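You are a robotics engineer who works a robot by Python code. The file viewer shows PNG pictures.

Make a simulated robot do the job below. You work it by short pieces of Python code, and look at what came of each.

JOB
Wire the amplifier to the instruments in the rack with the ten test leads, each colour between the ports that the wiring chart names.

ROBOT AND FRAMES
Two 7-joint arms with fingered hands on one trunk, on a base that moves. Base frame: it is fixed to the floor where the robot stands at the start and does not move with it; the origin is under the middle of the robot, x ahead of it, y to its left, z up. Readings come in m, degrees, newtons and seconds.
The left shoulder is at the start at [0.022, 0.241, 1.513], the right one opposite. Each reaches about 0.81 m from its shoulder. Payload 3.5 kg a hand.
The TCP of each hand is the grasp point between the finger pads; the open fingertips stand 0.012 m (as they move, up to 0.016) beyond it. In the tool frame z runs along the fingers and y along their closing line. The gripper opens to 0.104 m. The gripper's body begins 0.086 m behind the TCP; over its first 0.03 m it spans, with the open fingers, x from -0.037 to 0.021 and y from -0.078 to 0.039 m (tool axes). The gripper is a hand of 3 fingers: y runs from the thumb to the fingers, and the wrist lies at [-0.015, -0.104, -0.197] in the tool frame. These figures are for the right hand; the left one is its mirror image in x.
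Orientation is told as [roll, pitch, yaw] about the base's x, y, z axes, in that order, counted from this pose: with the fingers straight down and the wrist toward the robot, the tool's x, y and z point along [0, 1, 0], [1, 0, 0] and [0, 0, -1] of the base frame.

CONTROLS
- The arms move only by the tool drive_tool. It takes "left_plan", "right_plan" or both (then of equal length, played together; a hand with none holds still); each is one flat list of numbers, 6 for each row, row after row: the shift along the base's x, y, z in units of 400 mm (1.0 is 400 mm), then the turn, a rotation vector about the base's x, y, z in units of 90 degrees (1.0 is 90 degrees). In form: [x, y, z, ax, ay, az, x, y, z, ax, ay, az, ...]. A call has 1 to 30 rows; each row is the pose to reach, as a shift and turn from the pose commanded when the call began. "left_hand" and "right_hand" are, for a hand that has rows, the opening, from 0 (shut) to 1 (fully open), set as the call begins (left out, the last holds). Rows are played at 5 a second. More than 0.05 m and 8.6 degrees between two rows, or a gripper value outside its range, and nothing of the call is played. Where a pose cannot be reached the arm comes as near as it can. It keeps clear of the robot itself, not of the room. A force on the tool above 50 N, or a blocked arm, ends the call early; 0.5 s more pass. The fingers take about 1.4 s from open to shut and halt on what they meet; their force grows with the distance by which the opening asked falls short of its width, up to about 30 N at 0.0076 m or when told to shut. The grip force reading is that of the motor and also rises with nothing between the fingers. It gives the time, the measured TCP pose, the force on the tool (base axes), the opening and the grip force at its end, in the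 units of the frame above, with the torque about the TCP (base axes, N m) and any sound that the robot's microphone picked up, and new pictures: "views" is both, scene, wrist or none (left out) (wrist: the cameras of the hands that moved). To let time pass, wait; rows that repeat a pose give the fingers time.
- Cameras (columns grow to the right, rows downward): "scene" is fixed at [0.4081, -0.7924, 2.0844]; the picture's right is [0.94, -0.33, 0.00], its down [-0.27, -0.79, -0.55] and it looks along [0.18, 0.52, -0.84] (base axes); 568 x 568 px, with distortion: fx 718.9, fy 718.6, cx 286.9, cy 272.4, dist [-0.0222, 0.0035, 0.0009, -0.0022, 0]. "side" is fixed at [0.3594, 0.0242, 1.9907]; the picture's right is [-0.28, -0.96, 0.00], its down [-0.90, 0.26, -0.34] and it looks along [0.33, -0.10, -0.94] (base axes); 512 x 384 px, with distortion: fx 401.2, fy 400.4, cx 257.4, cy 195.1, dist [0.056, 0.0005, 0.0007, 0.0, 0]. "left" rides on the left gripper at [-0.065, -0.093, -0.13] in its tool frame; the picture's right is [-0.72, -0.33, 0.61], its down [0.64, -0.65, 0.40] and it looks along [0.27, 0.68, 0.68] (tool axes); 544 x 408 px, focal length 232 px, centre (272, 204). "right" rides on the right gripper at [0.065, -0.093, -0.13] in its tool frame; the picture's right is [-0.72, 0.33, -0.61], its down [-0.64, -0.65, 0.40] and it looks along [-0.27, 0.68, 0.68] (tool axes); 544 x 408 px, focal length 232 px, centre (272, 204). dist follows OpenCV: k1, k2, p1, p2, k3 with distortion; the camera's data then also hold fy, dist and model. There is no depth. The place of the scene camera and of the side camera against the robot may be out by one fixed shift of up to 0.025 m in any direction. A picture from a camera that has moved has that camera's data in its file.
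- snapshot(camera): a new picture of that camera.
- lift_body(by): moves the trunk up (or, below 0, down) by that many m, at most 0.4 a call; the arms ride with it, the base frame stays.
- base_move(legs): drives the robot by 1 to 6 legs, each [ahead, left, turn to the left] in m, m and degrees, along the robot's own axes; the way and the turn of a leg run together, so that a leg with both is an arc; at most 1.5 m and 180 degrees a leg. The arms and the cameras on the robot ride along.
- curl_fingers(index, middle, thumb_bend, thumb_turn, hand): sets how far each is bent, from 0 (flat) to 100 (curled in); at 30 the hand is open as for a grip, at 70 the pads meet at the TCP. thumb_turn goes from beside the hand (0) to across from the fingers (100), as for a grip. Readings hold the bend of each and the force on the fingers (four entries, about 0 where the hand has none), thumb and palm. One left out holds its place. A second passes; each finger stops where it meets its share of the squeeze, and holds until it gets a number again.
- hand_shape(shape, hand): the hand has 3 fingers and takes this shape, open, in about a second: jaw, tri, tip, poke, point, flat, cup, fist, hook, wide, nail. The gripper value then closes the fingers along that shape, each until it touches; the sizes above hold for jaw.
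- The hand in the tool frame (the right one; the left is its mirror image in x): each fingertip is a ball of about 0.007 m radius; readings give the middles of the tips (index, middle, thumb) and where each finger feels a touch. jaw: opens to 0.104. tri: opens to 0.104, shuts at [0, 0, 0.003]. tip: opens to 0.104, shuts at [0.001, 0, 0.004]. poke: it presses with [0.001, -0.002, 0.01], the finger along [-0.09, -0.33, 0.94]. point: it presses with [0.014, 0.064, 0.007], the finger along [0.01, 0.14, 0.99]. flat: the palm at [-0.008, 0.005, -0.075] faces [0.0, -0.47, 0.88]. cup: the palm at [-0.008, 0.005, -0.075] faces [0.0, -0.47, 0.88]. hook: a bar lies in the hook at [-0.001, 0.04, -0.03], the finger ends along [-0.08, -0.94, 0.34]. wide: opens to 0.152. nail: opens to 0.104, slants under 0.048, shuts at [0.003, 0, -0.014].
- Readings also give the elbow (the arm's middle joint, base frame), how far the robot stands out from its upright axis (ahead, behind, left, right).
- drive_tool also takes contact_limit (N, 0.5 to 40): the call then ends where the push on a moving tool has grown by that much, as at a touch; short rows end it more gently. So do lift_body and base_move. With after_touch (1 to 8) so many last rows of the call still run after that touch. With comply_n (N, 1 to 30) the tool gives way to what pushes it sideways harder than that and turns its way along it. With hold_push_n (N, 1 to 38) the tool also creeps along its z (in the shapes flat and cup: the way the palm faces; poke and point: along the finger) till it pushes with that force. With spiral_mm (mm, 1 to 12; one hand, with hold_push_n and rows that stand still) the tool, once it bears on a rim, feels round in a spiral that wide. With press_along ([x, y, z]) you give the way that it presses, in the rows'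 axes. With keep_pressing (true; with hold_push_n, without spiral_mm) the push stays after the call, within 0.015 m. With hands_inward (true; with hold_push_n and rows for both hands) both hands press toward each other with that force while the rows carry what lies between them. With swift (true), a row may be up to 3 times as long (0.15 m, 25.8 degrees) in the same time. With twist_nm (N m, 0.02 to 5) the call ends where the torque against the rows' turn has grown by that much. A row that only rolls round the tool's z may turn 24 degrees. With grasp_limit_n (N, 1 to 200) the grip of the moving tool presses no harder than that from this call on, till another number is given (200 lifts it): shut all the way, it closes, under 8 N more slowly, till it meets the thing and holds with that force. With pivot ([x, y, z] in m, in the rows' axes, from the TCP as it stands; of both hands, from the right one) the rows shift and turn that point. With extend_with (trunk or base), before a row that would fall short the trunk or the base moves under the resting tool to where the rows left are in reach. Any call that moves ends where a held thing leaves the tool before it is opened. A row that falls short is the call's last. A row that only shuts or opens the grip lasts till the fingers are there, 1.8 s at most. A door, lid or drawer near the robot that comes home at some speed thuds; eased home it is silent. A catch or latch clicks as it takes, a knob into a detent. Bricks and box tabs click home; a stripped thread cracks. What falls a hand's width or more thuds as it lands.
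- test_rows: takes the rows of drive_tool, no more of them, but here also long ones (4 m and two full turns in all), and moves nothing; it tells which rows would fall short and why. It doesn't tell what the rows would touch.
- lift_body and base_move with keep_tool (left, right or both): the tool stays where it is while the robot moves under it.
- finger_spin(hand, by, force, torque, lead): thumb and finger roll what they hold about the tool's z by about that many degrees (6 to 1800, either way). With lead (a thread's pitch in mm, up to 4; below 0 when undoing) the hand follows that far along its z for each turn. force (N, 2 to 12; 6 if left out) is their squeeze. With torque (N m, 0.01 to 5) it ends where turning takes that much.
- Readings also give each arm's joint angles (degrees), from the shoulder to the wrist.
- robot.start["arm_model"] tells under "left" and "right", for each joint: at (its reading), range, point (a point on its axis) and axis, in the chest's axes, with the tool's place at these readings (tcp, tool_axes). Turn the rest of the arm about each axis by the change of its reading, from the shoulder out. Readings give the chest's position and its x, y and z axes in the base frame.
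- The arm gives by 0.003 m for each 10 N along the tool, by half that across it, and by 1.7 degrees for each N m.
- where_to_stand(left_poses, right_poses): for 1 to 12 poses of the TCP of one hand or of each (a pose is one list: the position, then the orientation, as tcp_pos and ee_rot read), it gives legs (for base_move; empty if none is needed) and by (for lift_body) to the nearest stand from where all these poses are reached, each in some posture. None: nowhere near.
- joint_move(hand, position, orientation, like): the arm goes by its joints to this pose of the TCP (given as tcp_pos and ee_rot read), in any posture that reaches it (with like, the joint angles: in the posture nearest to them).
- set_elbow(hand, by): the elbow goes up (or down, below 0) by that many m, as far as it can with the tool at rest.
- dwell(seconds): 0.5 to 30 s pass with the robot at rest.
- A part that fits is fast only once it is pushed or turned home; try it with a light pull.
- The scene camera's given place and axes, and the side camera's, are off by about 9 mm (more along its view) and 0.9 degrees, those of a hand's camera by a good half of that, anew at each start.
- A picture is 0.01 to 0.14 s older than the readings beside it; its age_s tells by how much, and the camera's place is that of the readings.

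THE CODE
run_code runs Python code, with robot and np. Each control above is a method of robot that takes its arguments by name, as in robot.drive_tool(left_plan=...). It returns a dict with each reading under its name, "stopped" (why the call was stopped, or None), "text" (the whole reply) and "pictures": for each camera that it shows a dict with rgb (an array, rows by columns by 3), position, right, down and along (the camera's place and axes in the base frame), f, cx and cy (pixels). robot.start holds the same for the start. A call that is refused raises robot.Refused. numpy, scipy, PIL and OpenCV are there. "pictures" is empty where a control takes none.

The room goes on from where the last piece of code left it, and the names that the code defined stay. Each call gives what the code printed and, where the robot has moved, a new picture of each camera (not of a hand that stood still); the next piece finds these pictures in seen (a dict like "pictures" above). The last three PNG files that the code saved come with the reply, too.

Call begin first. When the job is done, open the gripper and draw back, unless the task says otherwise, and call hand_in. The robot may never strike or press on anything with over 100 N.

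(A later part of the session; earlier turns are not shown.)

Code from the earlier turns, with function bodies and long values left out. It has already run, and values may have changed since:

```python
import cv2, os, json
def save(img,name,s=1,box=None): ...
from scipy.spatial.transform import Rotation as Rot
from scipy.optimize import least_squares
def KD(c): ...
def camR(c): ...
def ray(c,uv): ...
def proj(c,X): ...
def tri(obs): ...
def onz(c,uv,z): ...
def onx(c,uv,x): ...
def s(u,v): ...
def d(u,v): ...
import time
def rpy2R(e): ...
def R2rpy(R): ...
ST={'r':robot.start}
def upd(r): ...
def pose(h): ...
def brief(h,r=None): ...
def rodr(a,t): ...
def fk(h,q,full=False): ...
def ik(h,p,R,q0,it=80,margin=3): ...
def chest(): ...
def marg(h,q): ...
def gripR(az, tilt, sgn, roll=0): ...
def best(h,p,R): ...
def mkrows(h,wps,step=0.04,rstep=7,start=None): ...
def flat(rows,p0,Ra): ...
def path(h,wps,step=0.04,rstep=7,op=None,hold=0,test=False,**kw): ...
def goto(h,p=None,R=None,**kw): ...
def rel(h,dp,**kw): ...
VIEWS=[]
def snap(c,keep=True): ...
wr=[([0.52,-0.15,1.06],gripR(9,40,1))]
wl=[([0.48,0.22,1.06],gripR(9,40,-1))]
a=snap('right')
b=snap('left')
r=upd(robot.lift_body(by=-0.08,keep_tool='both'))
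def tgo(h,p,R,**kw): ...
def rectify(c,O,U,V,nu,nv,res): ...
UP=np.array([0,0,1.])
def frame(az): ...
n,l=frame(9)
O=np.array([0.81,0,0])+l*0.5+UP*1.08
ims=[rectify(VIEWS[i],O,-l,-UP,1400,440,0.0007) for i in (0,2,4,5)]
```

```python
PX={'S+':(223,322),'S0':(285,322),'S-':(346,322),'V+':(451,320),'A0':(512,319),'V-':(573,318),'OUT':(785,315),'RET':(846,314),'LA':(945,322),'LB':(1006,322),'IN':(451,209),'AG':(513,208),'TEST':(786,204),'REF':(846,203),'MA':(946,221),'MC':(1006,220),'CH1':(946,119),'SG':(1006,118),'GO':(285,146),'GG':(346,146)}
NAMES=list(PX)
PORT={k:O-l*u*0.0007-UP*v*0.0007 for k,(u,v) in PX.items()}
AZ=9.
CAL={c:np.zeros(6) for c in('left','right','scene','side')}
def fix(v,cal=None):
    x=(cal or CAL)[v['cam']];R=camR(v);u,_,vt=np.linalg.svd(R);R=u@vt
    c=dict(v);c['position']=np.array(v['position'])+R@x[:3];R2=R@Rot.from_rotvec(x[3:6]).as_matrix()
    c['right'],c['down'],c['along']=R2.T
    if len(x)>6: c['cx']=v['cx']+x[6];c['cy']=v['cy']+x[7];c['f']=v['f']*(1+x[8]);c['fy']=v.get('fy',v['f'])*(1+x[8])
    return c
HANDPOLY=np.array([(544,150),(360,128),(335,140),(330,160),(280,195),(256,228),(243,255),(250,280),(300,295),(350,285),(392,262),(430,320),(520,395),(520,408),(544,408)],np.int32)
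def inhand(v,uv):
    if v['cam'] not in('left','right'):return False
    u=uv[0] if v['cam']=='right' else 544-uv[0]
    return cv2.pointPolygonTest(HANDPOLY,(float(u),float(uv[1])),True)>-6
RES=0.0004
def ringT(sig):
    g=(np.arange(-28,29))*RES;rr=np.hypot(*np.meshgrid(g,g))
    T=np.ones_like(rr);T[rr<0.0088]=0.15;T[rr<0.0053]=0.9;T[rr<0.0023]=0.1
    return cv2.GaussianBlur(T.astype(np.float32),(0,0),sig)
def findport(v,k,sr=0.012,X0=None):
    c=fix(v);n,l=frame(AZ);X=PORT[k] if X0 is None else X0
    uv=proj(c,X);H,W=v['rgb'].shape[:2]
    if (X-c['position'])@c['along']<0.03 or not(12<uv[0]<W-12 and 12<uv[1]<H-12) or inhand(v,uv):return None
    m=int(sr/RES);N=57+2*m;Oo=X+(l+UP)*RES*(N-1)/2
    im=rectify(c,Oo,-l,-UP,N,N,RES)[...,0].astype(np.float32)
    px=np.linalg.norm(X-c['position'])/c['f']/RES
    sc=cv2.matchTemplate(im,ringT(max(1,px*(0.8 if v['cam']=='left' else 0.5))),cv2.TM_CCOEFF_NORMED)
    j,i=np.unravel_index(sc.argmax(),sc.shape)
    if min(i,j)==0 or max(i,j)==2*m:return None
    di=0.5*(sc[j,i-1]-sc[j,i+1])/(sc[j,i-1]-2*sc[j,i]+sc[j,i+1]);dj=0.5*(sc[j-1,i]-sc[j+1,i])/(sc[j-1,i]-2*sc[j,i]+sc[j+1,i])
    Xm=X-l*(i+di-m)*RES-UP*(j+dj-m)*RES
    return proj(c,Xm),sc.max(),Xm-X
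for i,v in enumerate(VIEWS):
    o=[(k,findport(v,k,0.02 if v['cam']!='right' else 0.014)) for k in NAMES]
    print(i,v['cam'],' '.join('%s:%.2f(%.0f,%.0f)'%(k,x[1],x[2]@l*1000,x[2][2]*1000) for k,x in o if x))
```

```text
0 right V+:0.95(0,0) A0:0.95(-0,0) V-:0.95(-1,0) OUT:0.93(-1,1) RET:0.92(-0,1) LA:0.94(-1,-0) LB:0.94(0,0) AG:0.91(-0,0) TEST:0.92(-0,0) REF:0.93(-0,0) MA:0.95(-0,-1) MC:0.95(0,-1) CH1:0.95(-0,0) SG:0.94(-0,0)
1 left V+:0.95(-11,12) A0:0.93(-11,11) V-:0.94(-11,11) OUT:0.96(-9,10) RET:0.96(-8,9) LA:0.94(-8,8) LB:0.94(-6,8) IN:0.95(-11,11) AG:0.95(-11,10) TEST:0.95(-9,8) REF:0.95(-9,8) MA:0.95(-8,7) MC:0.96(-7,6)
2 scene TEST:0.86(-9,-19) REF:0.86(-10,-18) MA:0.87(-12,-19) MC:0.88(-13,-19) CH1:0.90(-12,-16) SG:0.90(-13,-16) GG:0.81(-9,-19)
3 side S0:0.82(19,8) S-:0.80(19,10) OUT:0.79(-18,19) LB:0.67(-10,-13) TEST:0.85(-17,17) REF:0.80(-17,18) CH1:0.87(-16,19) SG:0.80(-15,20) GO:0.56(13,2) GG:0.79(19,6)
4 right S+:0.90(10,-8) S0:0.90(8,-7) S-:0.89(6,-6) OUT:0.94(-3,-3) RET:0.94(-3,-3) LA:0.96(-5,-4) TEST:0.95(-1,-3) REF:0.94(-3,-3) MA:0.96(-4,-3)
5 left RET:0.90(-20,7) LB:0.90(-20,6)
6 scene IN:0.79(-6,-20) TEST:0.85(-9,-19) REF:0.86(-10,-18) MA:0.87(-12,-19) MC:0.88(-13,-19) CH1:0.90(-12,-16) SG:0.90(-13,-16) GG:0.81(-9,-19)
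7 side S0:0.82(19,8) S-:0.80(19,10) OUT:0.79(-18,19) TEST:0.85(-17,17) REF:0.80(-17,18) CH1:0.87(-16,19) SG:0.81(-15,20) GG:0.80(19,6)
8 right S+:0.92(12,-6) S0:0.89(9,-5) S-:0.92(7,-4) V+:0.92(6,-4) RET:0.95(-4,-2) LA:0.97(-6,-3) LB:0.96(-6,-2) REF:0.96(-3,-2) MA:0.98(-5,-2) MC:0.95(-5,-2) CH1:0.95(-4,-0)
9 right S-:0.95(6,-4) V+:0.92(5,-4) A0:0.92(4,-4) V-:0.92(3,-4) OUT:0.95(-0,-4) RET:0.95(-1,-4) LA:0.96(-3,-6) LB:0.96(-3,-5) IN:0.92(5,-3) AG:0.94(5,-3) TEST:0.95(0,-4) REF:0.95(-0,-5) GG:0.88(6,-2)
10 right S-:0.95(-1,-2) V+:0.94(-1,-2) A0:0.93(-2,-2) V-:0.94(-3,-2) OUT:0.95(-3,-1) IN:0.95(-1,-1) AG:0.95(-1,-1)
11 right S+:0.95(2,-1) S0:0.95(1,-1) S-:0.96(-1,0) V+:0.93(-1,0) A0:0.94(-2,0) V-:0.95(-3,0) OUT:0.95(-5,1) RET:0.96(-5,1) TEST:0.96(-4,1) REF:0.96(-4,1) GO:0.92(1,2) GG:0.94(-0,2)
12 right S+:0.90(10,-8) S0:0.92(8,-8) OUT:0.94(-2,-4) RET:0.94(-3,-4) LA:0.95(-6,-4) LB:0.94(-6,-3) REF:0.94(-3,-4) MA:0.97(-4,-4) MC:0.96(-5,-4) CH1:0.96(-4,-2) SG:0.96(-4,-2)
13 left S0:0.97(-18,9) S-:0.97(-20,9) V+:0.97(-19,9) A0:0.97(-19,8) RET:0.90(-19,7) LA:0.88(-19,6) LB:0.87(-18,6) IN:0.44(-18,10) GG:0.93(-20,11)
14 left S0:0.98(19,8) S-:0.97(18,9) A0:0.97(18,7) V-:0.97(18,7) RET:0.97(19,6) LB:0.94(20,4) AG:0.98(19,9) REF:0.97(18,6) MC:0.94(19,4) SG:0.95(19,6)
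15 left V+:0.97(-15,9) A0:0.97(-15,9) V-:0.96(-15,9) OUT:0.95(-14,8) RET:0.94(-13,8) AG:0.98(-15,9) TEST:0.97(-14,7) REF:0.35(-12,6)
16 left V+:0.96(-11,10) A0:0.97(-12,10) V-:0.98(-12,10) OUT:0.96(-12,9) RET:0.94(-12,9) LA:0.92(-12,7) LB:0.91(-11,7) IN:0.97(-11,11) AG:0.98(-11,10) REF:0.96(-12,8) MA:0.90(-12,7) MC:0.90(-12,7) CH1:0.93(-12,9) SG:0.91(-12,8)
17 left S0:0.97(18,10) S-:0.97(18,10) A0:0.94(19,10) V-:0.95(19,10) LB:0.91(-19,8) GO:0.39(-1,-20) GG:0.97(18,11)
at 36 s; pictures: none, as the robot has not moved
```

```python
for i,v in enumerate(VIEWS):
    if 'pose' in v:
        p,R=v['pose'];print(i,v['cam'],R.T@(v['position']-p),Rot.from_matrix(R.T@camR(v)).as_euler('xyz',degrees=True))
def collect(idx,sr,thr=0.8):
    obs=[]
    for i in idx:
        for k in NAMES:
            x=findport(VIEWS[i],k,sr)
            if x and x[1]>thr:obs.append((i,k,x[0]))
    return obs
CAMS=['right','left','scene','side']
def BA(obs,persig=(0.0005,0.002),verbose=True):
    global AZ,PORT,CAL,D0,VD
    vi=sorted({o[0] for o in obs if VIEWS[o[0]]['cam'] in('left','right')})
    n,l=frame(AZ)
    x0=np.r_[AZ,np.mean([PORT[k]@n for k in NAMES]),np.array([[PORT[k]@l,PORT[k][2]] for k in NAMES]).ravel(),np.concatenate([CAL[c][:6] for c in CAMS]),np.zeros(6*len(vi))]
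    byv={}
    for i,k,uv in obs:byv.setdefault(i,[]).append((NAMES.index(k),uv))
    byv={i:(np.array([a for a,b in o]),np.array([b for a,b in o])) for i,o in byv.items()}
    def unpack(x):
        n,l=frame(x[0]);pz=x[2:42].reshape(-1,2);X=n*x[1]+pz[:,:1]*l+pz[:,1:]*UP
        return X,{c:x[42+6*j:48+6*j] for j,c in enumerate(CAMS)},{i:x[66+6*j:72+6*j] for j,i in enumerate(vi)}
    def f(x,split=False):
        X,cal,vd=unpack(x);res=[]
        for i,(ids,uv) in byv.items():
            v=VIEWS[i];c=fix(v,{v['cam']:cal[v['cam']]+vd.get(i,0)})
            res.append(((proj(c,X[ids])-uv)/0.25).ravel())
        if split:return res
        for c in CAMS:res.append(cal[c]/(np.array([.004]*3+[.01]*3) if c in('left','right') else np.array([.02]*3+[.016]*3)))
        for i in vi:res.append(vd[i]/np.array([persig[0]]*3+[persig[1]]*3))
        res.append((x[2:42]-x0[2:42])/0.05)
        return np.concatenate(res)
    s=least_squares(f,x0,loss='soft_l1',f_scale=2,x_scale='jac')
    X,cal,VD=unpack(s.x);AZ=s.x[0];D0=s.x[1];PORT={k:X[j] for j,k in enumerate(NAMES)};CAL.update(cal)
    if verbose:
        print('AZ',AZ,'D',D0,'cost',s.cost,len(obs))
        for c in CAMS:print(c,CAL[c][:3]*1000,np.degrees(CAL[c][3:]))
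        print({i:round(float(np.sqrt(np.mean(r**2)))*0.25,2) for i,r in zip(byv,f(s.x,True))})
obs=collect([0,4,8,9,10,11,12,1,15,16],0.018,0.85)+collect([2],0.024,0.8)
BA(obs)
obs=collect([i for i in range(18) if i not in(3,6,7)],0.01,0.8)
BA(obs)
n,l=frame(AZ)
for k in NAMES:print(k,PORT[k],round(PORT[k]@l,4))
```

```text
0 right [ 0.0657 -0.0934 -0.1291] [ 30.6229  37.7352 155.5228]
1 left [-0.0656 -0.092  -0.1302] [  30.6618  -37.8633 -155.4967]
4 right [ 0.0659 -0.091  -0.1282] [ 30.7337  38.0181 155.5834]
5 left [-0.0655 -0.0925 -0.1292] [  30.7605  -37.7784 -155.5295]
8 right [ 0.0661 -0.0933 -0.1306] [ 30.8715  37.7109 155.6901]
9 right [ 0.068  -0.0934 -0.1303] [ 30.9247  37.8027 155.6559]
10 right [ 0.0659 -0.0932 -0.1293] [ 30.66    37.837  155.5063]
11 right [ 0.0654 -0.0928 -0.1286] [ 30.9518  37.8311 155.7869]
12 right [ 0.0644 -0.0922 -0.1294] [ 30.7596  37.8438 155.4767]
13 left [-0.0635 -0.0947 -0.1305] [  30.7984  -37.7012 -155.6037]
14 left [-0.0647 -0.0918 -0.1298] [  30.872   -37.8121 -155.7011]
15 left [-0.0641 -0.0926 -0.1301] [  30.6405  -37.7797 -155.6641]
16 left [-0.0642 -0.0931 -0.1298] [  30.9519  -37.8957 -155.7547]
17 left [-0.0643 -0.0921 -0.1302] [  30.7166  -37.9299 -155.578 ]
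AZ 10.186253707371417 D 0.7904102491147952 cost 15.78608741853413 125
right [0.0037 4.9384 2.1358] [-0.1208  0.4048  0.3493]
left [4.0765 2.3896 4.6737] [-0.0698  0.3614 -0.1847]
scene [ 3.723   3.8874 11.7491] [ 0.5436 -0.2127 -0.8357]
side [0. 0. 0.] [ 0. -0. -0.]
{0: 0.05, 4: 0.05, 8: 0.04, 9: 0.04, 10: 0.03, 11: 0.03, 12: 0.05, 1: 0.06, 15: 0.04, 16: 0.06, 2: 0.06}
AZ 10.112880192607134 D 0.7913032152965757 cost 21.936231315011582 174
right [0.0894 4.9429 2.3627] [-0.1346  0.4397  0.3922]
left [3.9833 3.038  5.3345] [ 0.0125  0.3268 -0.1492]
scene [ 3.9896  4.6184 11.5713] [ 0.5932 -0.2028 -0.7705]
side [-0. -0.  0.] [-0.  0.  0.]
{0: 0.05, 1: 0.06, 2: 0.06, 4: 0.05, 5: 0.05, 8: 0.05, 9: 0.04, 10: 0.02, 11: 0.04, 12: 0.06, 13: 0.09, 14: 0.06, 15: 0.04, 16: 0.06, 17: 0.05}
S+ [0.7469 0.3191 0.8644] 0.183
S0 [0.7542 0.2779 0.8644] 0.1412
S- [0.7616 0.2365 0.8644] 0.0991
V+ [0.7739 0.1677 0.8644] 0.0293
A0 [0.7812 0.1264 0.8643] -0.0127
V- [0.7886 0.0852 0.8643] -0.0546
OUT [ 0.8142 -0.0582  0.8641] -0.2002
RET [ 0.8215 -0.0994  0.8641] -0.2421
LA [ 0.8338 -0.168   0.856 ] -0.3118
LB [ 0.8411 -0.2093  0.856 ] -0.3537
IN [0.7739 0.1676 0.9403] 0.0291
AG [0.7813 0.1263 0.9402] -0.0128
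TEST [ 0.8142 -0.0583  0.94  ] -0.2003
REF [ 0.8215 -0.0995  0.94  ] -0.2422
MA [ 0.8338 -0.1682  0.926 ] -0.3119
MC [ 0.8411 -0.2094  0.9259] -0.3538
CH1 [ 0.8338 -0.1683  0.9978] -0.3121
SG [ 0.8412 -0.2096  0.9977] -0.354
GO [0.7542 0.2778 0.9843] 0.1411
GG [0.7616 0.2365 0.9842] 0.0991
at 36 s; pictures: none, as the robot has not moved
```

```python
for i in VD:print(i,VIEWS[i]['cam'],np.round(VD[i][:3]*1000,2),np.round(np.degrees(VD[i][3:]),3))
# side camera from hand-picked points
sp={'IN':(501,598),'RET':(770,511),'REF':(768,480),'GO':(369,637),'S+':(367,692),'LB':(869,471),'CH1':(839,422),'V+':(517,624)}
def fs(x):
    c=fix(VIEWS[3],{'side':x});return np.r_[np.concatenate([proj(c,PORT[k])-((np.array(u)+.5)/3-.5) for k,u in sp.items()])/0.4,x/np.array([.02]*3+[.016]*3)]
CAL['side']=least_squares(fs,np.zeros(6)).x;print(CAL['side'],fs(CAL['side']))
obs=collect([i for i in range(18) if i not in(6,7)],0.007,0.75)
BA(obs,persig=(0.0002,0.0005))
BA(obs,persig=(0.0008,0.002))
```

```text
0 right [ 0.06 -0.03 -0.35] [ 0.131 -0.027 -0.023]
1 left [-0.05  0.11 -0.06] [-0.021 -0.008 -0.03 ]
4 right [-0.14  0.18 -0.15] [-0.152 -0.033  0.057]
5 left [-0.14  0.15  0.17] [-0.086 -0.019  0.062]
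8 right [-0.05 -0.05  0.44] [0.006 0.005 0.035]
9 right [0.05 0.09 0.21] [-0.085  0.009 -0.078]
10 right [ 0.05 -0.17 -0.16] [0.108 0.009 0.022]
11 right [0.08 0.2  0.04] [-0.061  0.011 -0.088]
12 right [-0.05 -0.15  0.02] [0.043 0.043 0.088]
13 left [-0.18 -0.56  1.  ] [ 0.062 -0.036 -0.021]
14 left [ 0.2   0.3  -0.28] [ 0.033 -0.022  0.029]
15 left [-0.17  0.03 -0.21] [ 0.037 -0.058  0.032]
16 left [ 0.03 -0.02 -0.25] [-0.006  0.037  0.022]
17 left [ 0.38 -0.02 -0.04] [-0.022  0.135 -0.108]
[ 0.0007  0.0016  0.0119 -0.0098 -0.0055 -0.0028] [ 0.3629  0.6139 -0.079   0.2935  1.2295 -0.157  -0.6876 -0.6556 -0.4035  0.0301 -0.8511 -0.5033 -0.6119  0.2848  1.0863  0.1065  0.0351  0.0781  0.5954
 -0.6112 -0.3421 -0.1749]
AZ 10.262622064385827 D 0.7906851511259086 cost 72.49863319543593 200
right [-0.2525  5.1525  1.3427] [-0.073   0.4666  0.3744]
left [3.6862 2.59   4.977 ] [-0.0428  0.3752 -0.1778]
scene [4.0808 4.5167 7.9025] [ 0.5715 -0.2211 -0.8809]
side [-3.2483  6.8544  9.8046] [-0.2884 -0.1225 -0.2516]
{0: 0.09, 1: 0.08, 2: 0.08, 3: 0.06, 4: 0.1, 5: 0.09, 8: 0.09, 9: 0.08, 10: 0.07, 11: 0.09, 12: 0.11, 13: 0.19, 14: 0.1, 15: 0.09, 16: 0.07, 17: 0.13}
AZ 10.148254011861198 D 0.7911610580321474 cost 20.07871097086361 200
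right [0.0583 4.8251 1.9531] [-0.1363  0.4494  0.373 ]
left [3.9477 2.8246 5.0077] [-0.0223  0.3284 -0.1578]
scene [3.2569 4.1106 9.8409] [ 0.5707 -0.1811 -0.7986]
side [-3.6076  6.6682 10.5478] [-0.2936 -0.1141 -0.1634]
{0: 0.04, 1: 0.05, 2: 0.07, 3: 0.05, 4: 0.05, 5: 0.04, 8: 0.05, 9: 0.03, 10: 0.02, 11: 0.03, 12: 0.05, 13: 0.05, 14: 0.05, 15: 0.04, 16: 0.06, 17: 0.05}
at 36 s; pictures: none, as the robot has not moved
```

```python
n,l=frame(AZ);N_,L_=n,l
def W(d,y,z): return N_*(D0-d)+L_*y+UP*z      # d: distance in front of the panel, y: to the left along it
def RK(X): X=np.array(X);return np.array([D0-X@N_,X@L_,X[2]])
def refine(v,sr=0.006,thr=0.85,sig=(0.0008,0.002),verbose=False):
    o=[(k,findport(v,k,sr)) for k in NAMES if k not in USED];o=[(k,x) for k,x in o if x and x[1]>thr]
    if len(o)<2:return fix(v)
    X=np.array([PORT[k] for k,x in o]);uv=np.array([x[0] for k,x in o]);cam=v['cam']
    f=lambda x:np.r_[((proj(fix(v,{cam:CAL[cam]+x}),X)-uv)/0.15).ravel(),x/np.array([sig[0]]*3+[sig[1]]*3)]
    s=least_squares(f,np.zeros(6),loss='soft_l1',f_scale=2,x_scale=0.001)
    if verbose:print('refine',len(o),np.round(s.x[:3]*1000,1),np.round(np.degrees(s.x[3:]),2),round(s.cost,1))
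    return fix(v,{cam:CAL[cam]+s.x})
USED=set()
CV={i:refine(VIEWS[i]) for i in range(18)}
def top(c,z,d0=-0.02,d1=0.40,y0=0.48,y1=-0.68,res=0.0008):
    return rectify(c,W(d0,y0,z),-L_,-N_,int((y0-y1)/res),int((d1-d0)/res),res)
def blue(im):
    im=im.astype(np.float32);return (im[...,0]-im[...,2])/(im.sum(2)+10)
for z in np.arange(0.812,0.832,0.002):
    a=[blue(top(CV[i],z,0.04,0.26,-0.18,-0.36,0.0005)) for i in (0,4,9,10,2,3)]
    print(round(z,3),[round(np.corrcoef(a[i].ravel(),a[j].ravel())[0,1],3) for i,j in((0,2),(2,4),(4,5),(0,5))])
save(np.vstack([top(CV[i],0.82) for i in (2,3)]),'a.png')
```

```text
0.812 [np.float64(0.299), np.float64(0.497), np.float64(0.318), np.float64(0.744)]
0.814 [np.float64(0.419), np.float64(0.534), np.float64(0.429), np.float64(0.793)]
0.816 [np.float64(0.555), np.float64(0.591), np.float64(0.552), np.float64(0.844)]
0.818 [np.float64(0.693), np.float64(0.682), np.float64(0.68), np.float64(0.891)]
0.82 [np.float64(0.817), np.float64(0.804), np.float64(0.797), np.float64(0.93)]
0.822 [np.float64(0.906), np.float64(0.904), np.float64(0.89), np.float64(0.954)]
0.824 [np.float64(0.937), np.float64(0.917), np.float64(0.945), np.float64(0.96)]
0.826 [np.float64(0.905), np.float64(0.847), np.float64(0.951), np.float64(0.947)]
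0.828 [np.float64(0.82), np.float64(0.74), np.float64(0.906), np.float64(0.916)]
0.83 [np.float64(0.7), np.float64(0.646), np.float64(0.818), np.float64(0.872)]
at 36 s; pictures: a.png
```

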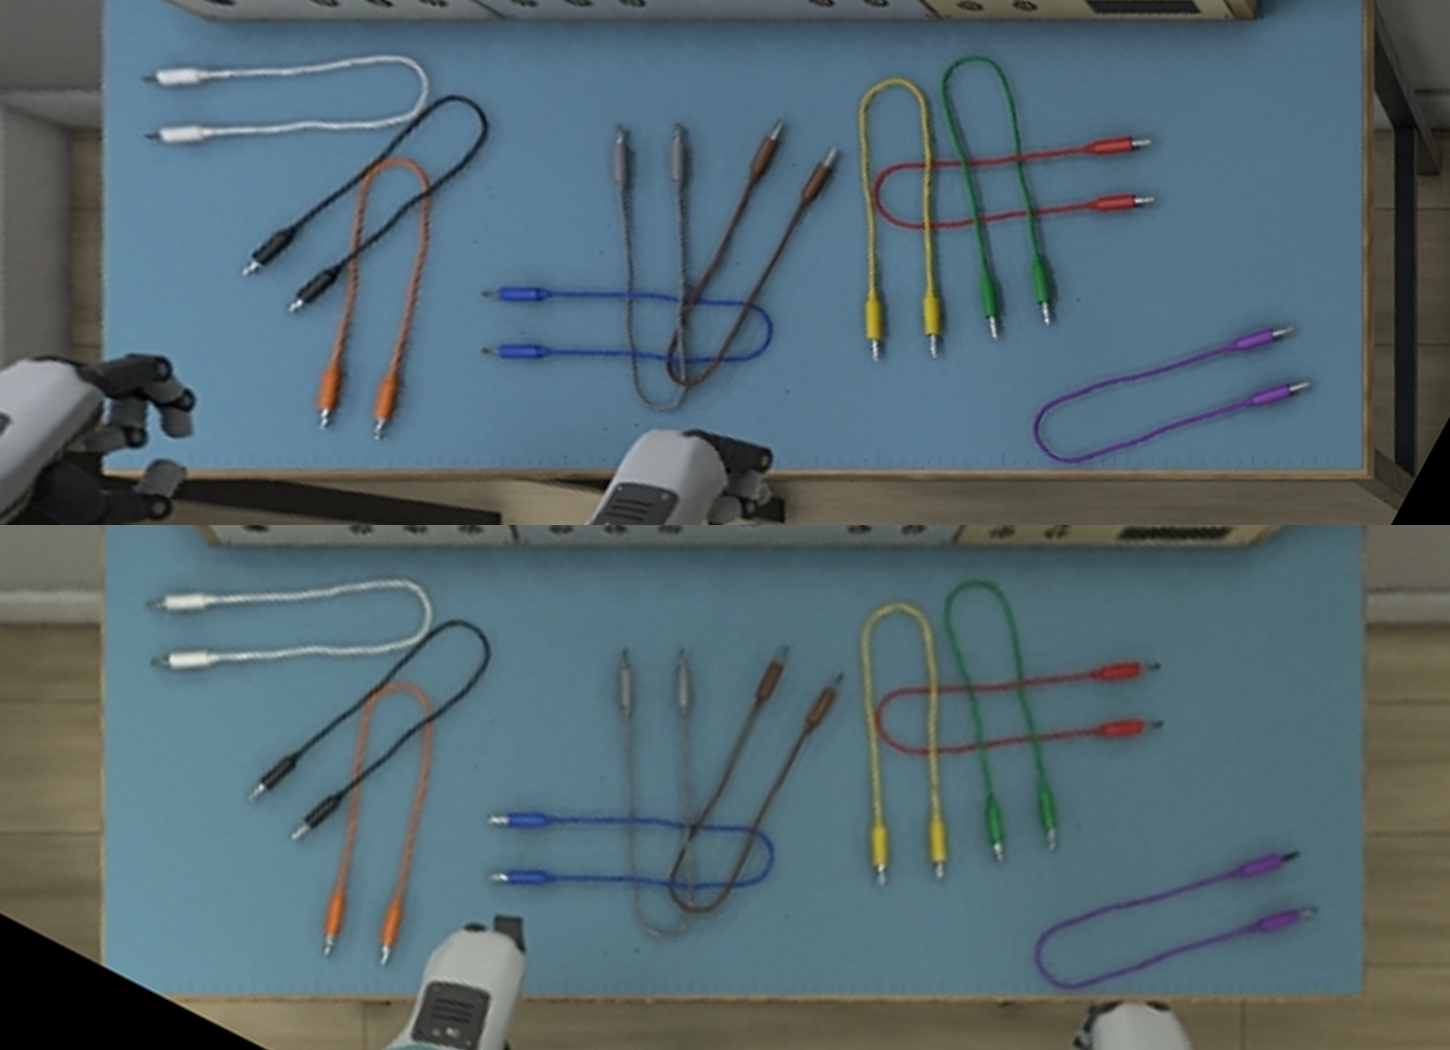

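```python
def basexy(): 
    x,y,h=ST['r']['robot x, y, heading'];return np.array([x,y,0.]),h
def base_to(d,y,rel_az=0,**kw):
    p,h=basexy();dp=W(d,y,0)-p;n,l=frame(h)
    turn=AZ+rel_az-h
    legs=[[float(dp@n),float(dp@l),0.]]
    if abs(turn)>1.5:legs.append([0.,0.,float(turn)])
    r=upd(robot.base_move(legs=legs,**kw));p,h=basexy();print('base',RK(p),h-AZ,r['stopped']);return r
r=base_to(0.62,-0.08);print(r['text'])
a=snap('right');b=snap('left')
refine(a,0.012,verbose=True,sig=(0.005,0.01));refine(b,0.012,verbose=True,sig=(0.005,0.01))
```

```text
base [ 0.6218 -0.0843  0.    ] 0.05174598813880138 None
t: 39.1
left_tcp_pos: [0.6056, 0.3272, 1.0519]
left_ee_rot: [40.0, 0.0, -71.2]
left_force: [-0.6, 0.9, -0.2]
left_ft_torque: [-0.02, -0.02, 0.01]
left_opening: 0.0119
left_finger_force: 0.1
left_shape: tip
left_bend: [64.0, 93.0, 65.0, 100.0]
left_finger forces: [0.1, 0.0, 0.0, 0.0, 0.1, 0.1]
left_fingertips: [[-0.001, 0.0132, 0.0038], [0.0094, -0.0036, -0.0479], [-0.0003, -0.0138, 0.0036]]
left_joint angles: [20.9, 68.5, -18.3, 119.2, 78.6, -47.6, -63.1]
left_elbow: [0.1998, 0.4788, 1.1761]
right_tcp_pos: [0.7422, -0.2061, 1.0494]
right_ee_rot: [-40.1, -0.4, 109.5]
right_force: [0.4, -0.3, -0.1]
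right_ft_torque: [0.01, -0.02, 0.01]
right_opening: 0.0116
right_finger_force: 0.2
right_shape: tip
right_bend: [65.0, 93.0, 66.0, 100.0]
right_finger forces: [0.1, 0.0, 0.1, 0.0, 0.0, 0.0]
right_fingertips: [[0.0007, 0.013, 0.0035], [-0.0092, -0.0034, -0.0479], [-0.0001, -0.0136, 0.0029]]
right_joint angles: [46.8, 60.2, -41.2, 102.7, 97.5, -53.8, -89.0]
right_elbow: [0.4401, -0.5059, 1.1729]
trunk travel left (down, up): [-0.377, 0.377]
robot x, y, heading: [0.1816, -0.0531, 10.2]
stands out: [0.54, 0.24, 0.593, 0.568]
chest position: [0.2117, -0.047, 1.2819]
chest axes: [[0.982, 0.1737, -0.0744], [-0.1742, 0.9847, 0.0], [0.0733, 0.013, 0.9972]]
refine 14 [-0.2 -1.2 -0. ] [-0.19  0.07 -0.01] 1.0
refine 18 [0.6 0.7 0.1] [ 0.01  0.   -0.02] 4.2
at 39 s; pictures: scene, right, left, side
```

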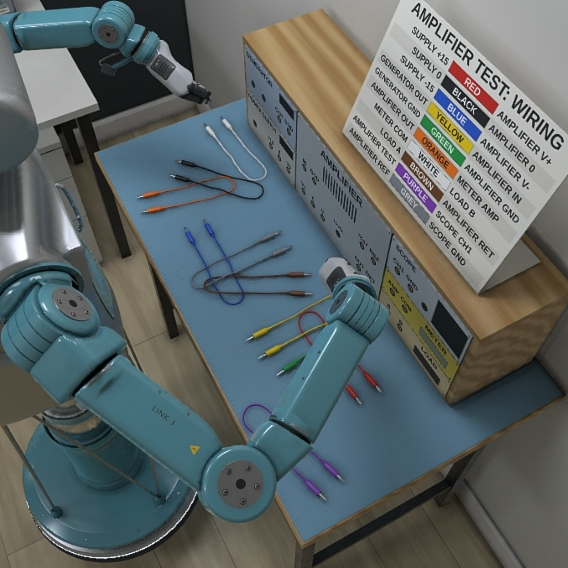

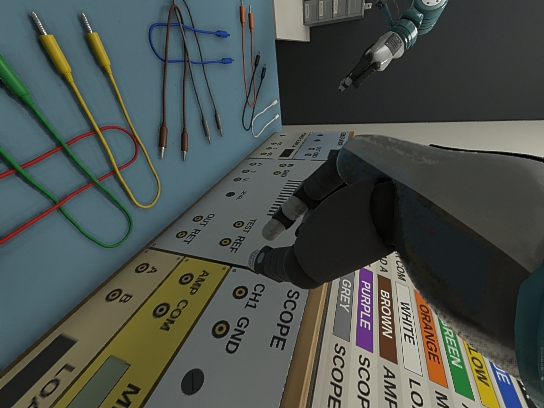

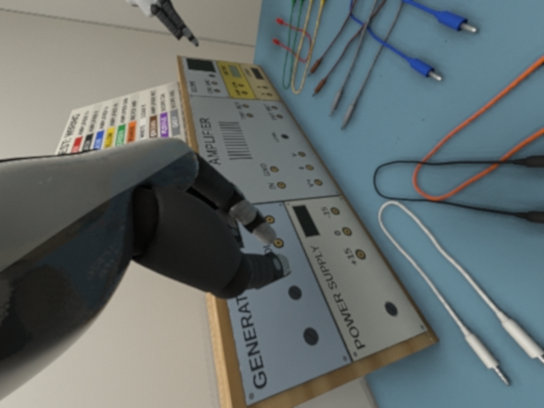

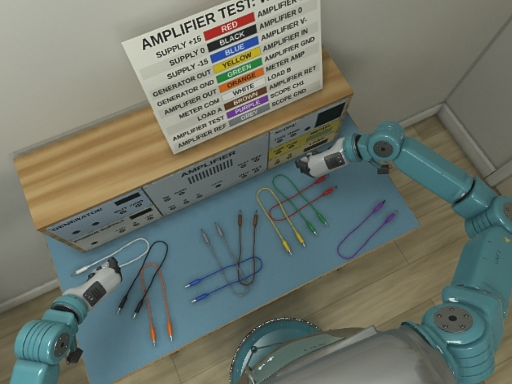

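```python
def G(az,tilt,sgn,roll=0):return gripR(AZ+az,tilt,sgn,roll)
HS={'right':1,'left':-1}
def mosaic(ims,name,nc=2,s=1.4):
    ims=list(ims)
    while len(ims)%nc:ims.append(np.zeros_like(ims[0]))
    save(np.vstack([np.hstack(ims[i:i+nc]) for i in range(0,len(ims),nc)]),name,s)
ims=[]
tgo('left',W(0.2,0.40,1.05),G(0,40,-1))
for p,R in [(W(0.10,-0.27,0.95),G(0,30,1)),(W(0.2,-0.05,0.94),G(-20,10,1)),(W(0.12,0.02,0.93),G(0,30,1))]:
    if tgo('right',p,R): ims.append(snap('right')['rgb']);brief('right')
tgo('right',W(0.2,-0.35,1.02),G(0,40,1))
for p,R in [(W(0.10,0.13,0.94),G(0,20,-1))]:
    if tgo('left',p,R): ims.append(snap('left')['rgb']);brief('left')
mosaic(ims,'a.png')
```

```text
right t 42.0 p [0.7265, -0.1438, 0.9498] rot [-29.8, 0.1, 100.0] F [-0.5, -0.2, 0.8] op 0.0116 gf 0.1 q [44.9, 47.9, -51.1, 99.6, 75.5, -49.5, -65.9] stop None
right t 43.9 p [0.5924, 0.0545, 0.9417] rot [-10.2, -0.1, 80.2] F [-0.3, 0.9, -0.2] op 0.0116 gf 0.1 q [44.0, 16.3, -59.8, 106.3, 37.2, -72.1, -5.4] stop None
right t 45.4 p [0.6567, 0.1371, 0.9302] rot [-29.9, 0.1, 100.1] F [-0.3, 0.6, 0.2] op 0.0116 gf 0.0 q [52.6, 6.2, -67.9, 83.6, 38.4, -52.7, -32.3] stop None
left t 49.9 p [0.6557, 0.2468, 0.9404] rot [19.7, 0.4, -80.0] F [0.4, 0.1, -0.5] op 0.0119 gf 0.1 q [41.4, 41.5, -38.2, 90.5, 78.6, -66.5, -71.9] stop None
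at 50 s; pictures: scene, right, left, side, a.png
```

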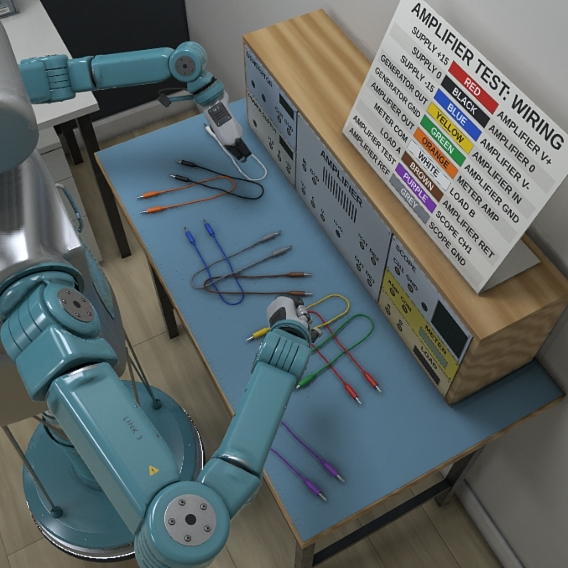

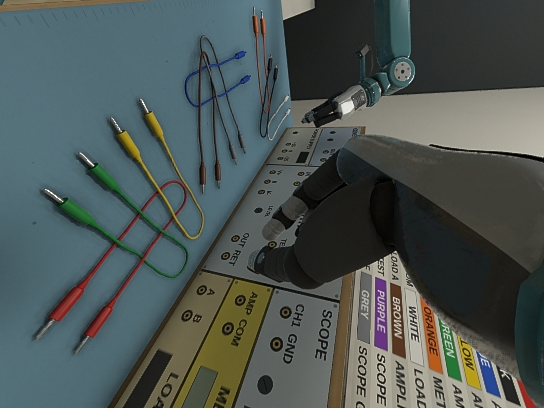

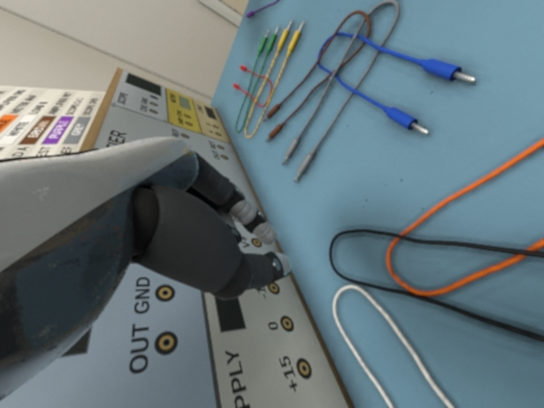

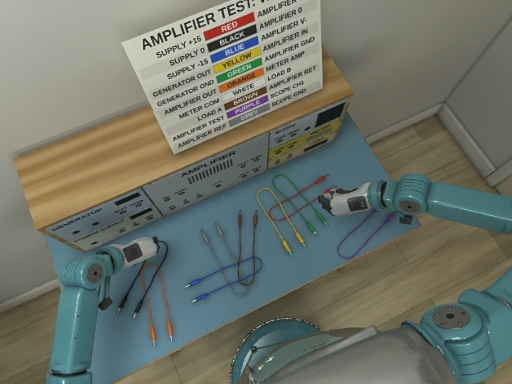

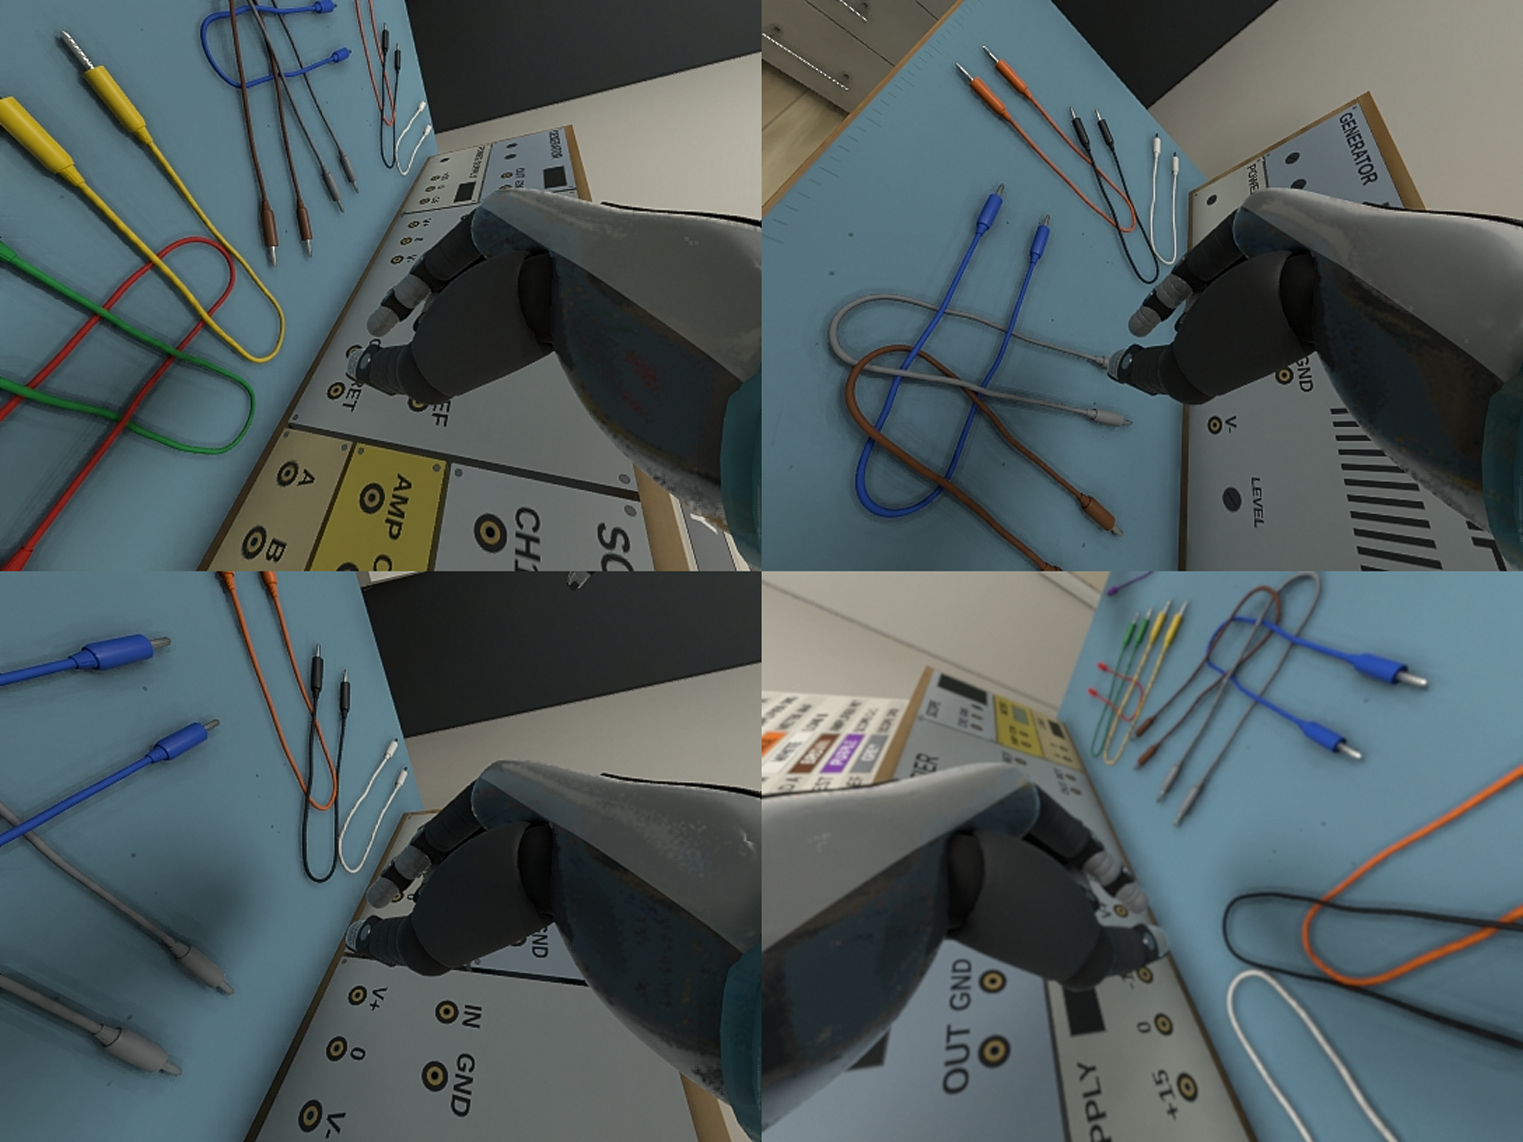

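```python
obs=collect([i for i in range(len(VIEWS)) if i not in(6,7)],0.005,0.85)
BA(obs,persig=(0.0008,0.002))
N_,L_=frame(AZ)
print({k:np.round(RK(PORT[k]),4) for k in NAMES})
CV={i:refine(VIEWS[i]) for i in range(len(VIEWS))}
for i in range(18,len(VIEWS)):print(i,VIEWS[i]['cam'],RK(CV[i]['position']))
ims=[top(CV[i],0.826,0.19,0.28,-0.19,-0.29,0.0002) for i in (18,20,8,9,2,3)]
mosaic(ims,'a.png',3,1)
```

```text
AZ 10.209824523174522 D 0.7912264987323279 cost 24.213230500995735 228
right [-0.4088  4.3812  1.706 ] [-0.1542  0.4742  0.3328]
left [4.3955 3.0374 5.0163] [-0.0443  0.3333 -0.2059]
scene [4.2579 1.4612 8.1977] [ 0.4601 -0.224  -0.7853]
side [-4.4188  6.7475  8.3563] [-0.2989 -0.0863 -0.1581]
{0: 0.05, 1: 0.06, 2: 0.05, 3: 0.02, 4: 0.05, 5: 0.05, 8: 0.06, 9: 0.04, 10: 0.03, 11: 0.04, 12: 0.05, 13: 0.05, 14: 0.06, 15: 0.03, 16: 0.06, 17: 0.05, 18: 0.04, 19: 0.07, 20: 0.04, 21: 0.06, 22: 0.03, 23: 0.08}
{'S+': array([0.    , 0.1822, 0.864 ]), 'S0': array([0.    , 0.1403, 0.864 ]), 'S-': array([0.    , 0.0982, 0.8639]), 'V+': array([0.    , 0.0284, 0.8639]), 'A0': array([ 0.    , -0.0136,  0.8638]), 'V-': array([ 0.    , -0.0555,  0.8638]), 'OUT': array([ 0.    , -0.2013,  0.8637]), 'RET': array([ 0.    , -0.2432,  0.8637]), 'LA': array([ 0.    , -0.3131,  0.8555]), 'LB': array([ 0.    , -0.3551,  0.8555]), 'IN': array([0.    , 0.0283, 0.9398]), 'AG': array([ 0.    , -0.0137,  0.9398]), 'TEST': array([ 0.    , -0.2014,  0.9397]), 'REF': array([ 0.    , -0.2434,  0.9397]), 'MA': array([ 0.    , -0.3132,  0.9257]), 'MC': array([ 0.    , -0.3552,  0.9256]), 'CH1': array([ 0.    , -0.3134,  0.9977]), 'SG': array([ 0.    , -0.3554,  0.9976]), 'GO': array([0.    , 0.1403, 0.9837]), 'GG': array([0.    , 0.0982, 0.9837])}
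18 right [ 0.2093 -0.4486  1.1055]
19 left [0.2778 0.2873 1.1034]
20 right [ 0.2182 -0.3637  1.0287]
21 right [ 0.3105 -0.1122  1.0536]
22 right [ 0.2369 -0.0755  1.0082]
23 left [0.2035 0.2199 1.0342]
at 50 s; pictures: a.png
```

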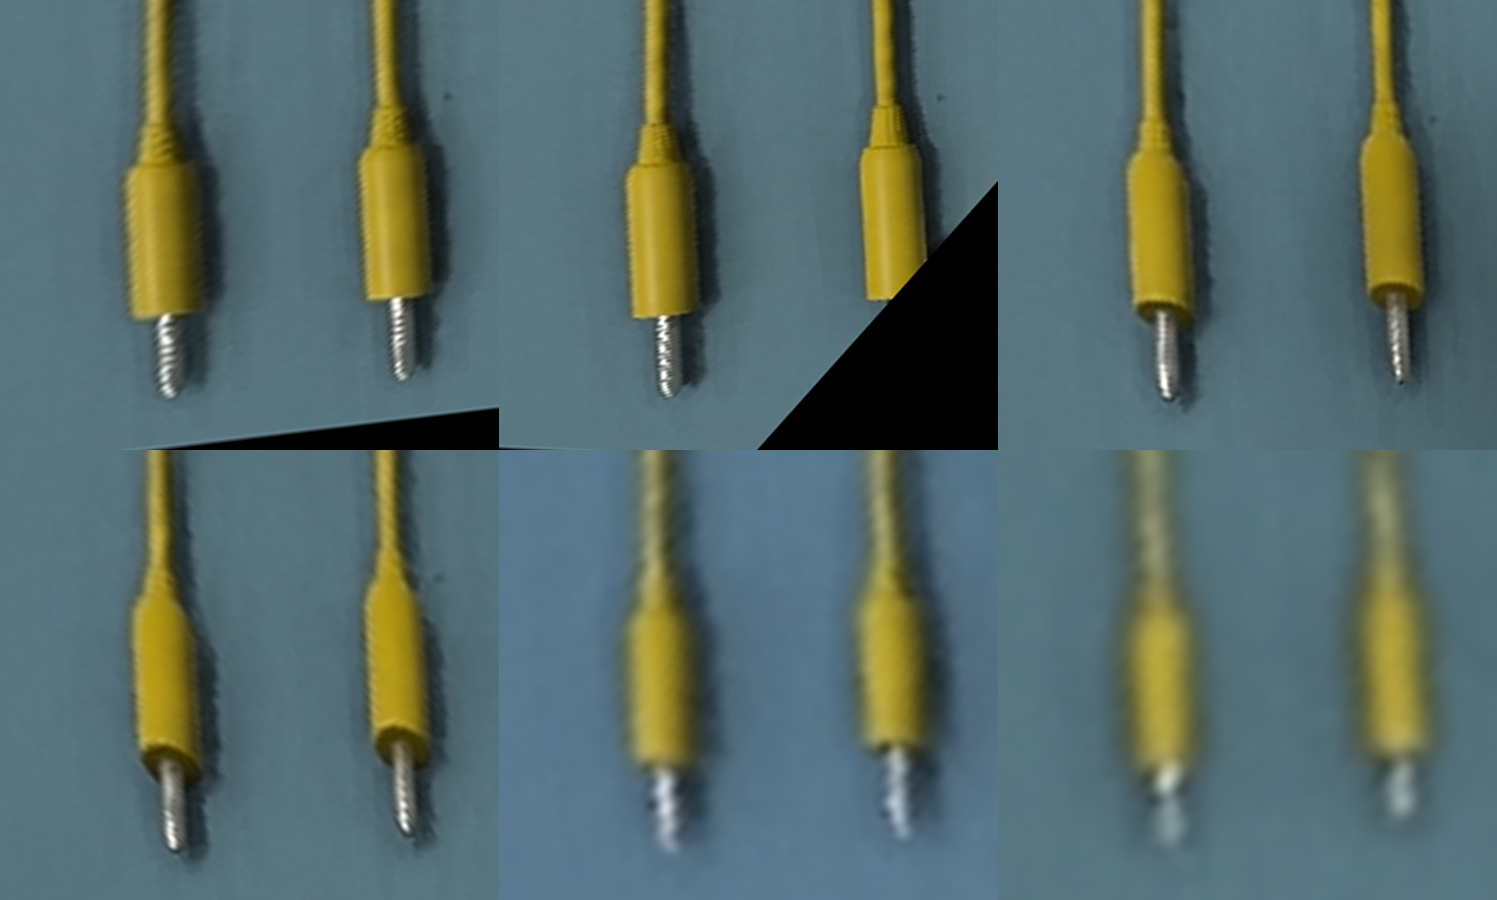

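```python
from scipy.special import erf
ZT=0.8203;ZP=ZT+0.0055
def axv(az,el=0):
    n,l=frame(AZ+az);return n*np.cos(np.radians(el))+UP*np.sin(np.radians(el))
_t=np.linspace(0,2*np.pi,20,endpoint=False)
def rings(C,a,prof):
    u=np.cross(a,UP if abs(a[2])<0.9 else N_);u/=np.linalg.norm(u);w=np.cross(a,u)
    return np.concatenate([C+a*s+r*(np.cos(_t)[:,None]*u+np.sin(_t)[:,None]*w) for s,r in prof])
PARTS={'body':[(0.015,0.0055),(-0.0145,0.0055)],'rel':[(-0.0145,0.0038),(-0.023,0.0026)],'cab':[(-0.023,0.0018),(-0.034,0.0018)],'pin':[(0.015,0.002),(0.029,0.002),(0.031,0.001)]}
def hull(c,X):
    p=proj(c,X);i=cv2.convexHull(p.astype(np.float32),returnPoints=False).ravel();return p[i]
def sdist(poly,P):
    e=np.roll(poly,-1,0)-poly;L=np.linalg.norm(e,axis=1);k=L>1e-6;nn=np.c_[e[k,1],-e[k,0]]/L[k,None];q=poly[k]
    if np.mean(np.sum(nn*(poly.mean(0)-q),1))>0:nn=-nn
    return (P@nn.T-np.sum(nn*q,1)).max(1)
BL={'right':0.6,'left':1.1,'scene':0.6,'side':0.7}
def masks(c,C,a,P,extra=0):
    sg=np.hypot(BL[c['cam']],extra)*1.414
    m={k:0.5*(1-erf(sdist(hull(c,rings(C,a,pr)),P)/sg)) for k,pr in PARTS.items()}
    b=np.maximum(np.maximum(m['body'],m['rel']),m['cab'])
    return b,m['pin']*(1-b)
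def feat(im):
    im=im.astype(np.float32);s=im.sum(2,keepdims=True);return np.concatenate([im/(s+40),np.clip(s/765,0,1)*0.12],2)
OCC={}
def roi(c,C,a,m):
    H,Wd=c['rgb'].shape[:2]
    if (C-c['position'])@c['along']<0.03:return None
    poly=hull(c,rings(C,a,[(0.031+m,0.003+m),(0.015,0.0055+m),(-0.015,0.0055+m),(-0.028,0.003+m)]))
    if np.abs(poly).max()>3000:return None
    M=np.zeros((H,Wd),np.uint8);cv2.fillConvexPoly(M,np.round(poly).astype(np.int32),1);M=cv2.dilate(M,np.ones((3,3),np.uint8))
    tot=cv2.contourArea(poly.astype(np.float32))
    if 'occ' in c:M[c['occ']]=0
    elif c['cam'] in('left','right'):
        hp=HANDPOLY.copy()
        if c['cam']=='left':hp[:,0]=544-hp[:,0]
        cv2.fillPoly(M,[hp],0)
    yy,xx=np.nonzero(M)
    if len(xx)<0.3*tot:return None
    return np.c_[xx,yy].astype(float),feat(c['rgb'])[yy,xx]
def fitplug(cams,d,y,az,z=None,el=0,sz=0.001,sel=3,stages=((0.012,0.003),(0.005,0.0008),(0.004,0)),verbose=True,name=''):
    x0=np.array([d*1000,y*1000,(ZP if z is None else z)*1000,az,el],float);x=x0.copy()
    for m,ex in stages:
        C=W(*x[:3]/1000);a=axv(x[3],x[4]);dat=[(c,roi(c,C,a,m)) for c in cams];dat=[(c,r) for c,r in dat if r is not None]
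        if not dat:print('no view');return None
        def f(x,rep=False):
            C=W(*x[:3]/1000);a=axv(x[3],x[4]);res=[];q=[]
            for c,(P,F) in dat:
                b,p=masks(c,C,a,P,ex*c['f']/np.linalg.norm(C-c['position']))
                A=np.c_[b,p,np.ones(len(b))];co=np.linalg.solve(A.T@A+1e-3*np.eye(3),A.T@F);e=F-A@co
                w=(10 if c['cam'] in('left','right') else 6)/np.sqrt(np.sum((F-F.mean(0))**2));res.append((e*w*4).ravel());q.append((c['cam'],round(1-float(np.sum(e**2)/np.sum((F-F.mean(0))**2)),2)))
            if rep:return q
            return np.r_[np.concatenate(res),(x-x0)/np.array([20,20,sz*1000,30,sel])]
        x=least_squares(f,x,diff_step=None,x_scale=[1,1,1,3,3],max_nfev=25,ftol=1e-5).x
    out=dict(C=W(*x[:3]/1000),a=axv(x[3],x[4]),d=x[0]/1000,y=x[1]/1000,z=x[2]/1000,az=x[3],el=x[4],q=f(x,True))
    if verbose:print(name,'d %.4f y %.4f z %.4f az %.1f el %.1f'%(out['d'],out['y'],out['z'],out['az'],out['el']),out['q'])
    return out
def overlay(c,C,a,size=300,half=None,center=None):
    uv=proj(c,C if center is None else center);half=half or max(12,0.045*c['f']/np.linalg.norm(C-c['position']));s=size/(2*half)
    M=np.array([[s,0,size/2-s*uv[0]],[0,s,size/2-s*uv[1]]]);im=cv2.warpAffine(c['rgb'],M,(size,size),flags=cv2.INTER_CUBIC)
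    im=np.clip(im*1.25,0,255).astype(np.uint8)
    if a is not None:
      for k in('body','pin'):
        p=hull(c,rings(C,a,PARTS[k]))@M[:,:2].T+M[:,2];cv2.polylines(im,[np.round(p*16).astype(np.int32)],True,(255,0,255),1,cv2.LINE_AA,4)
    return im
INIT={'white':[(0.041,0.337,90),(0.087,0.334,90)],'black':[(0.178,0.262,135),(0.21,0.227,135)],'orange':[(0.293,0.215,172),(0.30,0.168,172)],'blue':[(0.215,0.065,90),(0.262,0.064,90)],'grey':[(0.107,-0.018,0),(0.107,-0.065,0)],'brown':[(0.104,-0.134,-26),(0.125,-0.175,-26)],'yellow':[(0.237,-0.221,180),(0.234,-0.268,180)],'green':[(0.22,-0.314,190),(0.207,-0.355,190)],'red':[(0.096,-0.412,-87),(0.142,-0.415,-87)],'purple':[(0.25,-0.525,-74),(0.295,-0.54,-74)]}
PL={};t0=time.time();ims=[]
for k,v in INIT.items():
    for j,g in enumerate(v):
        PL[k,j]=o=fitplug([CV[2],CV[3]],*g,name=k);ims.append(overlay(CV[2],o['C'],o['a'],200))
print(time.time()-t0);mosaic(ims,'a.png',5,1)
for k,i in((('grey',0),22),(('blue',0),22),(('brown',1),11),(('red',0),9),(('black',0),13)):
    o=PL[k];fitplug([CV[i]],o['d'],o['y'],o['az'],sz=0.0001,sel=0.3,name=str(k))
```

```text
white d 0.0424 y 0.3295 z 0.8246 az 95.5 el 3.8 [('scene', 0.88), ('side', 0.9)]
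white d 0.0885 y 0.3267 z 0.8249 az 95.7 el 3.3 [('scene', 0.89), ('side', 0.91)]
black d 0.1788 y 0.2563 z 0.8242 az 131.6 el 0.3 [('scene', 0.66), ('side', 0.74)]
black d 0.2100 y 0.2213 z 0.8243 az 130.9 el -0.0 [('scene', 0.43), ('side', 0.46)]
orange d 0.2922 y 0.2117 z 0.8248 az 169.8 el 2.6 [('scene', 0.93), ('side', 0.96)]
orange d 0.3007 y 0.1663 z 0.8252 az 167.4 el 2.4 [('scene', 0.93), ('side', 0.95)]
blue d 0.2169 y 0.0572 z 0.8256 az 90.3 el 1.1 [('scene', 0.94), ('side', 0.93)]
blue d 0.2626 y 0.0572 z 0.8258 az 89.5 el 1.9 [('scene', 0.93), ('side', 0.93)]
grey d 0.1125 y -0.0208 z 0.8248 az 2.4 el -0.9 [('scene', 0.55), ('side', 0.85)]
grey d 0.1131 y -0.0668 z 0.8250 az 0.9 el -0.1 [('scene', 0.55), ('side', 0.83)]
brown d 0.1069 y -0.1350 z 0.8249 az -25.6 el -0.8 [('scene', 0.85), ('side', 0.94)]
brown d 0.1284 y -0.1759 z 0.8250 az -30.4 el -0.8 [('scene', 0.85), ('side', 0.94)]
yellow d 0.2367 y -0.2226 z 0.8257 az 182.3 el 1.4 [('scene', 0.92), ('side', 0.93)]
yellow d 0.2337 y -0.2690 z 0.8258 az 182.8 el 0.9 [('scene', 0.92), ('side', 0.94)]
green d 0.2194 y -0.3142 z 0.8256 az 188.5 el 1.0 [('scene', 0.86), ('side', 0.92)]
green d 0.2084 y -0.3560 z 0.8261 az 189.0 el -0.6 [('scene', 0.86), ('side', 0.93)]
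red d 0.0996 y -0.4131 z 0.8269 az -81.9 el -2.2 [('scene', 0.96), ('side', 0.96)]
red d 0.1446 y -0.4150 z 0.8265 az -84.5 el 1.2 [('scene', 0.96), ('side', 0.95)]
purple d 0.2544 y -0.5259 z 0.8274 az -72.7 el -0.9 [('scene', 0.92), ('side', 0.94)]
purple d 0.2982 y -0.5390 z 0.8268 az -73.2 el 0.8 [('scene', 0.92), ('side', 0.95)]
21.033761978149414
('grey', 0) d 0.1155 y -0.0212 z 0.8258 az 2.0 el 0.2 [('right', 0.42)]
('blue', 0) d 0.2164 y 0.0581 z 0.8258 az 89.8 el -0.2 [('right', 0.89)]
('brown', 1) d 0.1289 y -0.1759 z 0.8258 az -30.9 el 0.2 [('right', 0.87)]
('red', 0) d 0.0989 y -0.4133 z 0.8258 az -82.8 el -0.1 [('right', 0.92)]
no view
at 50 s; pictures: a.png
```

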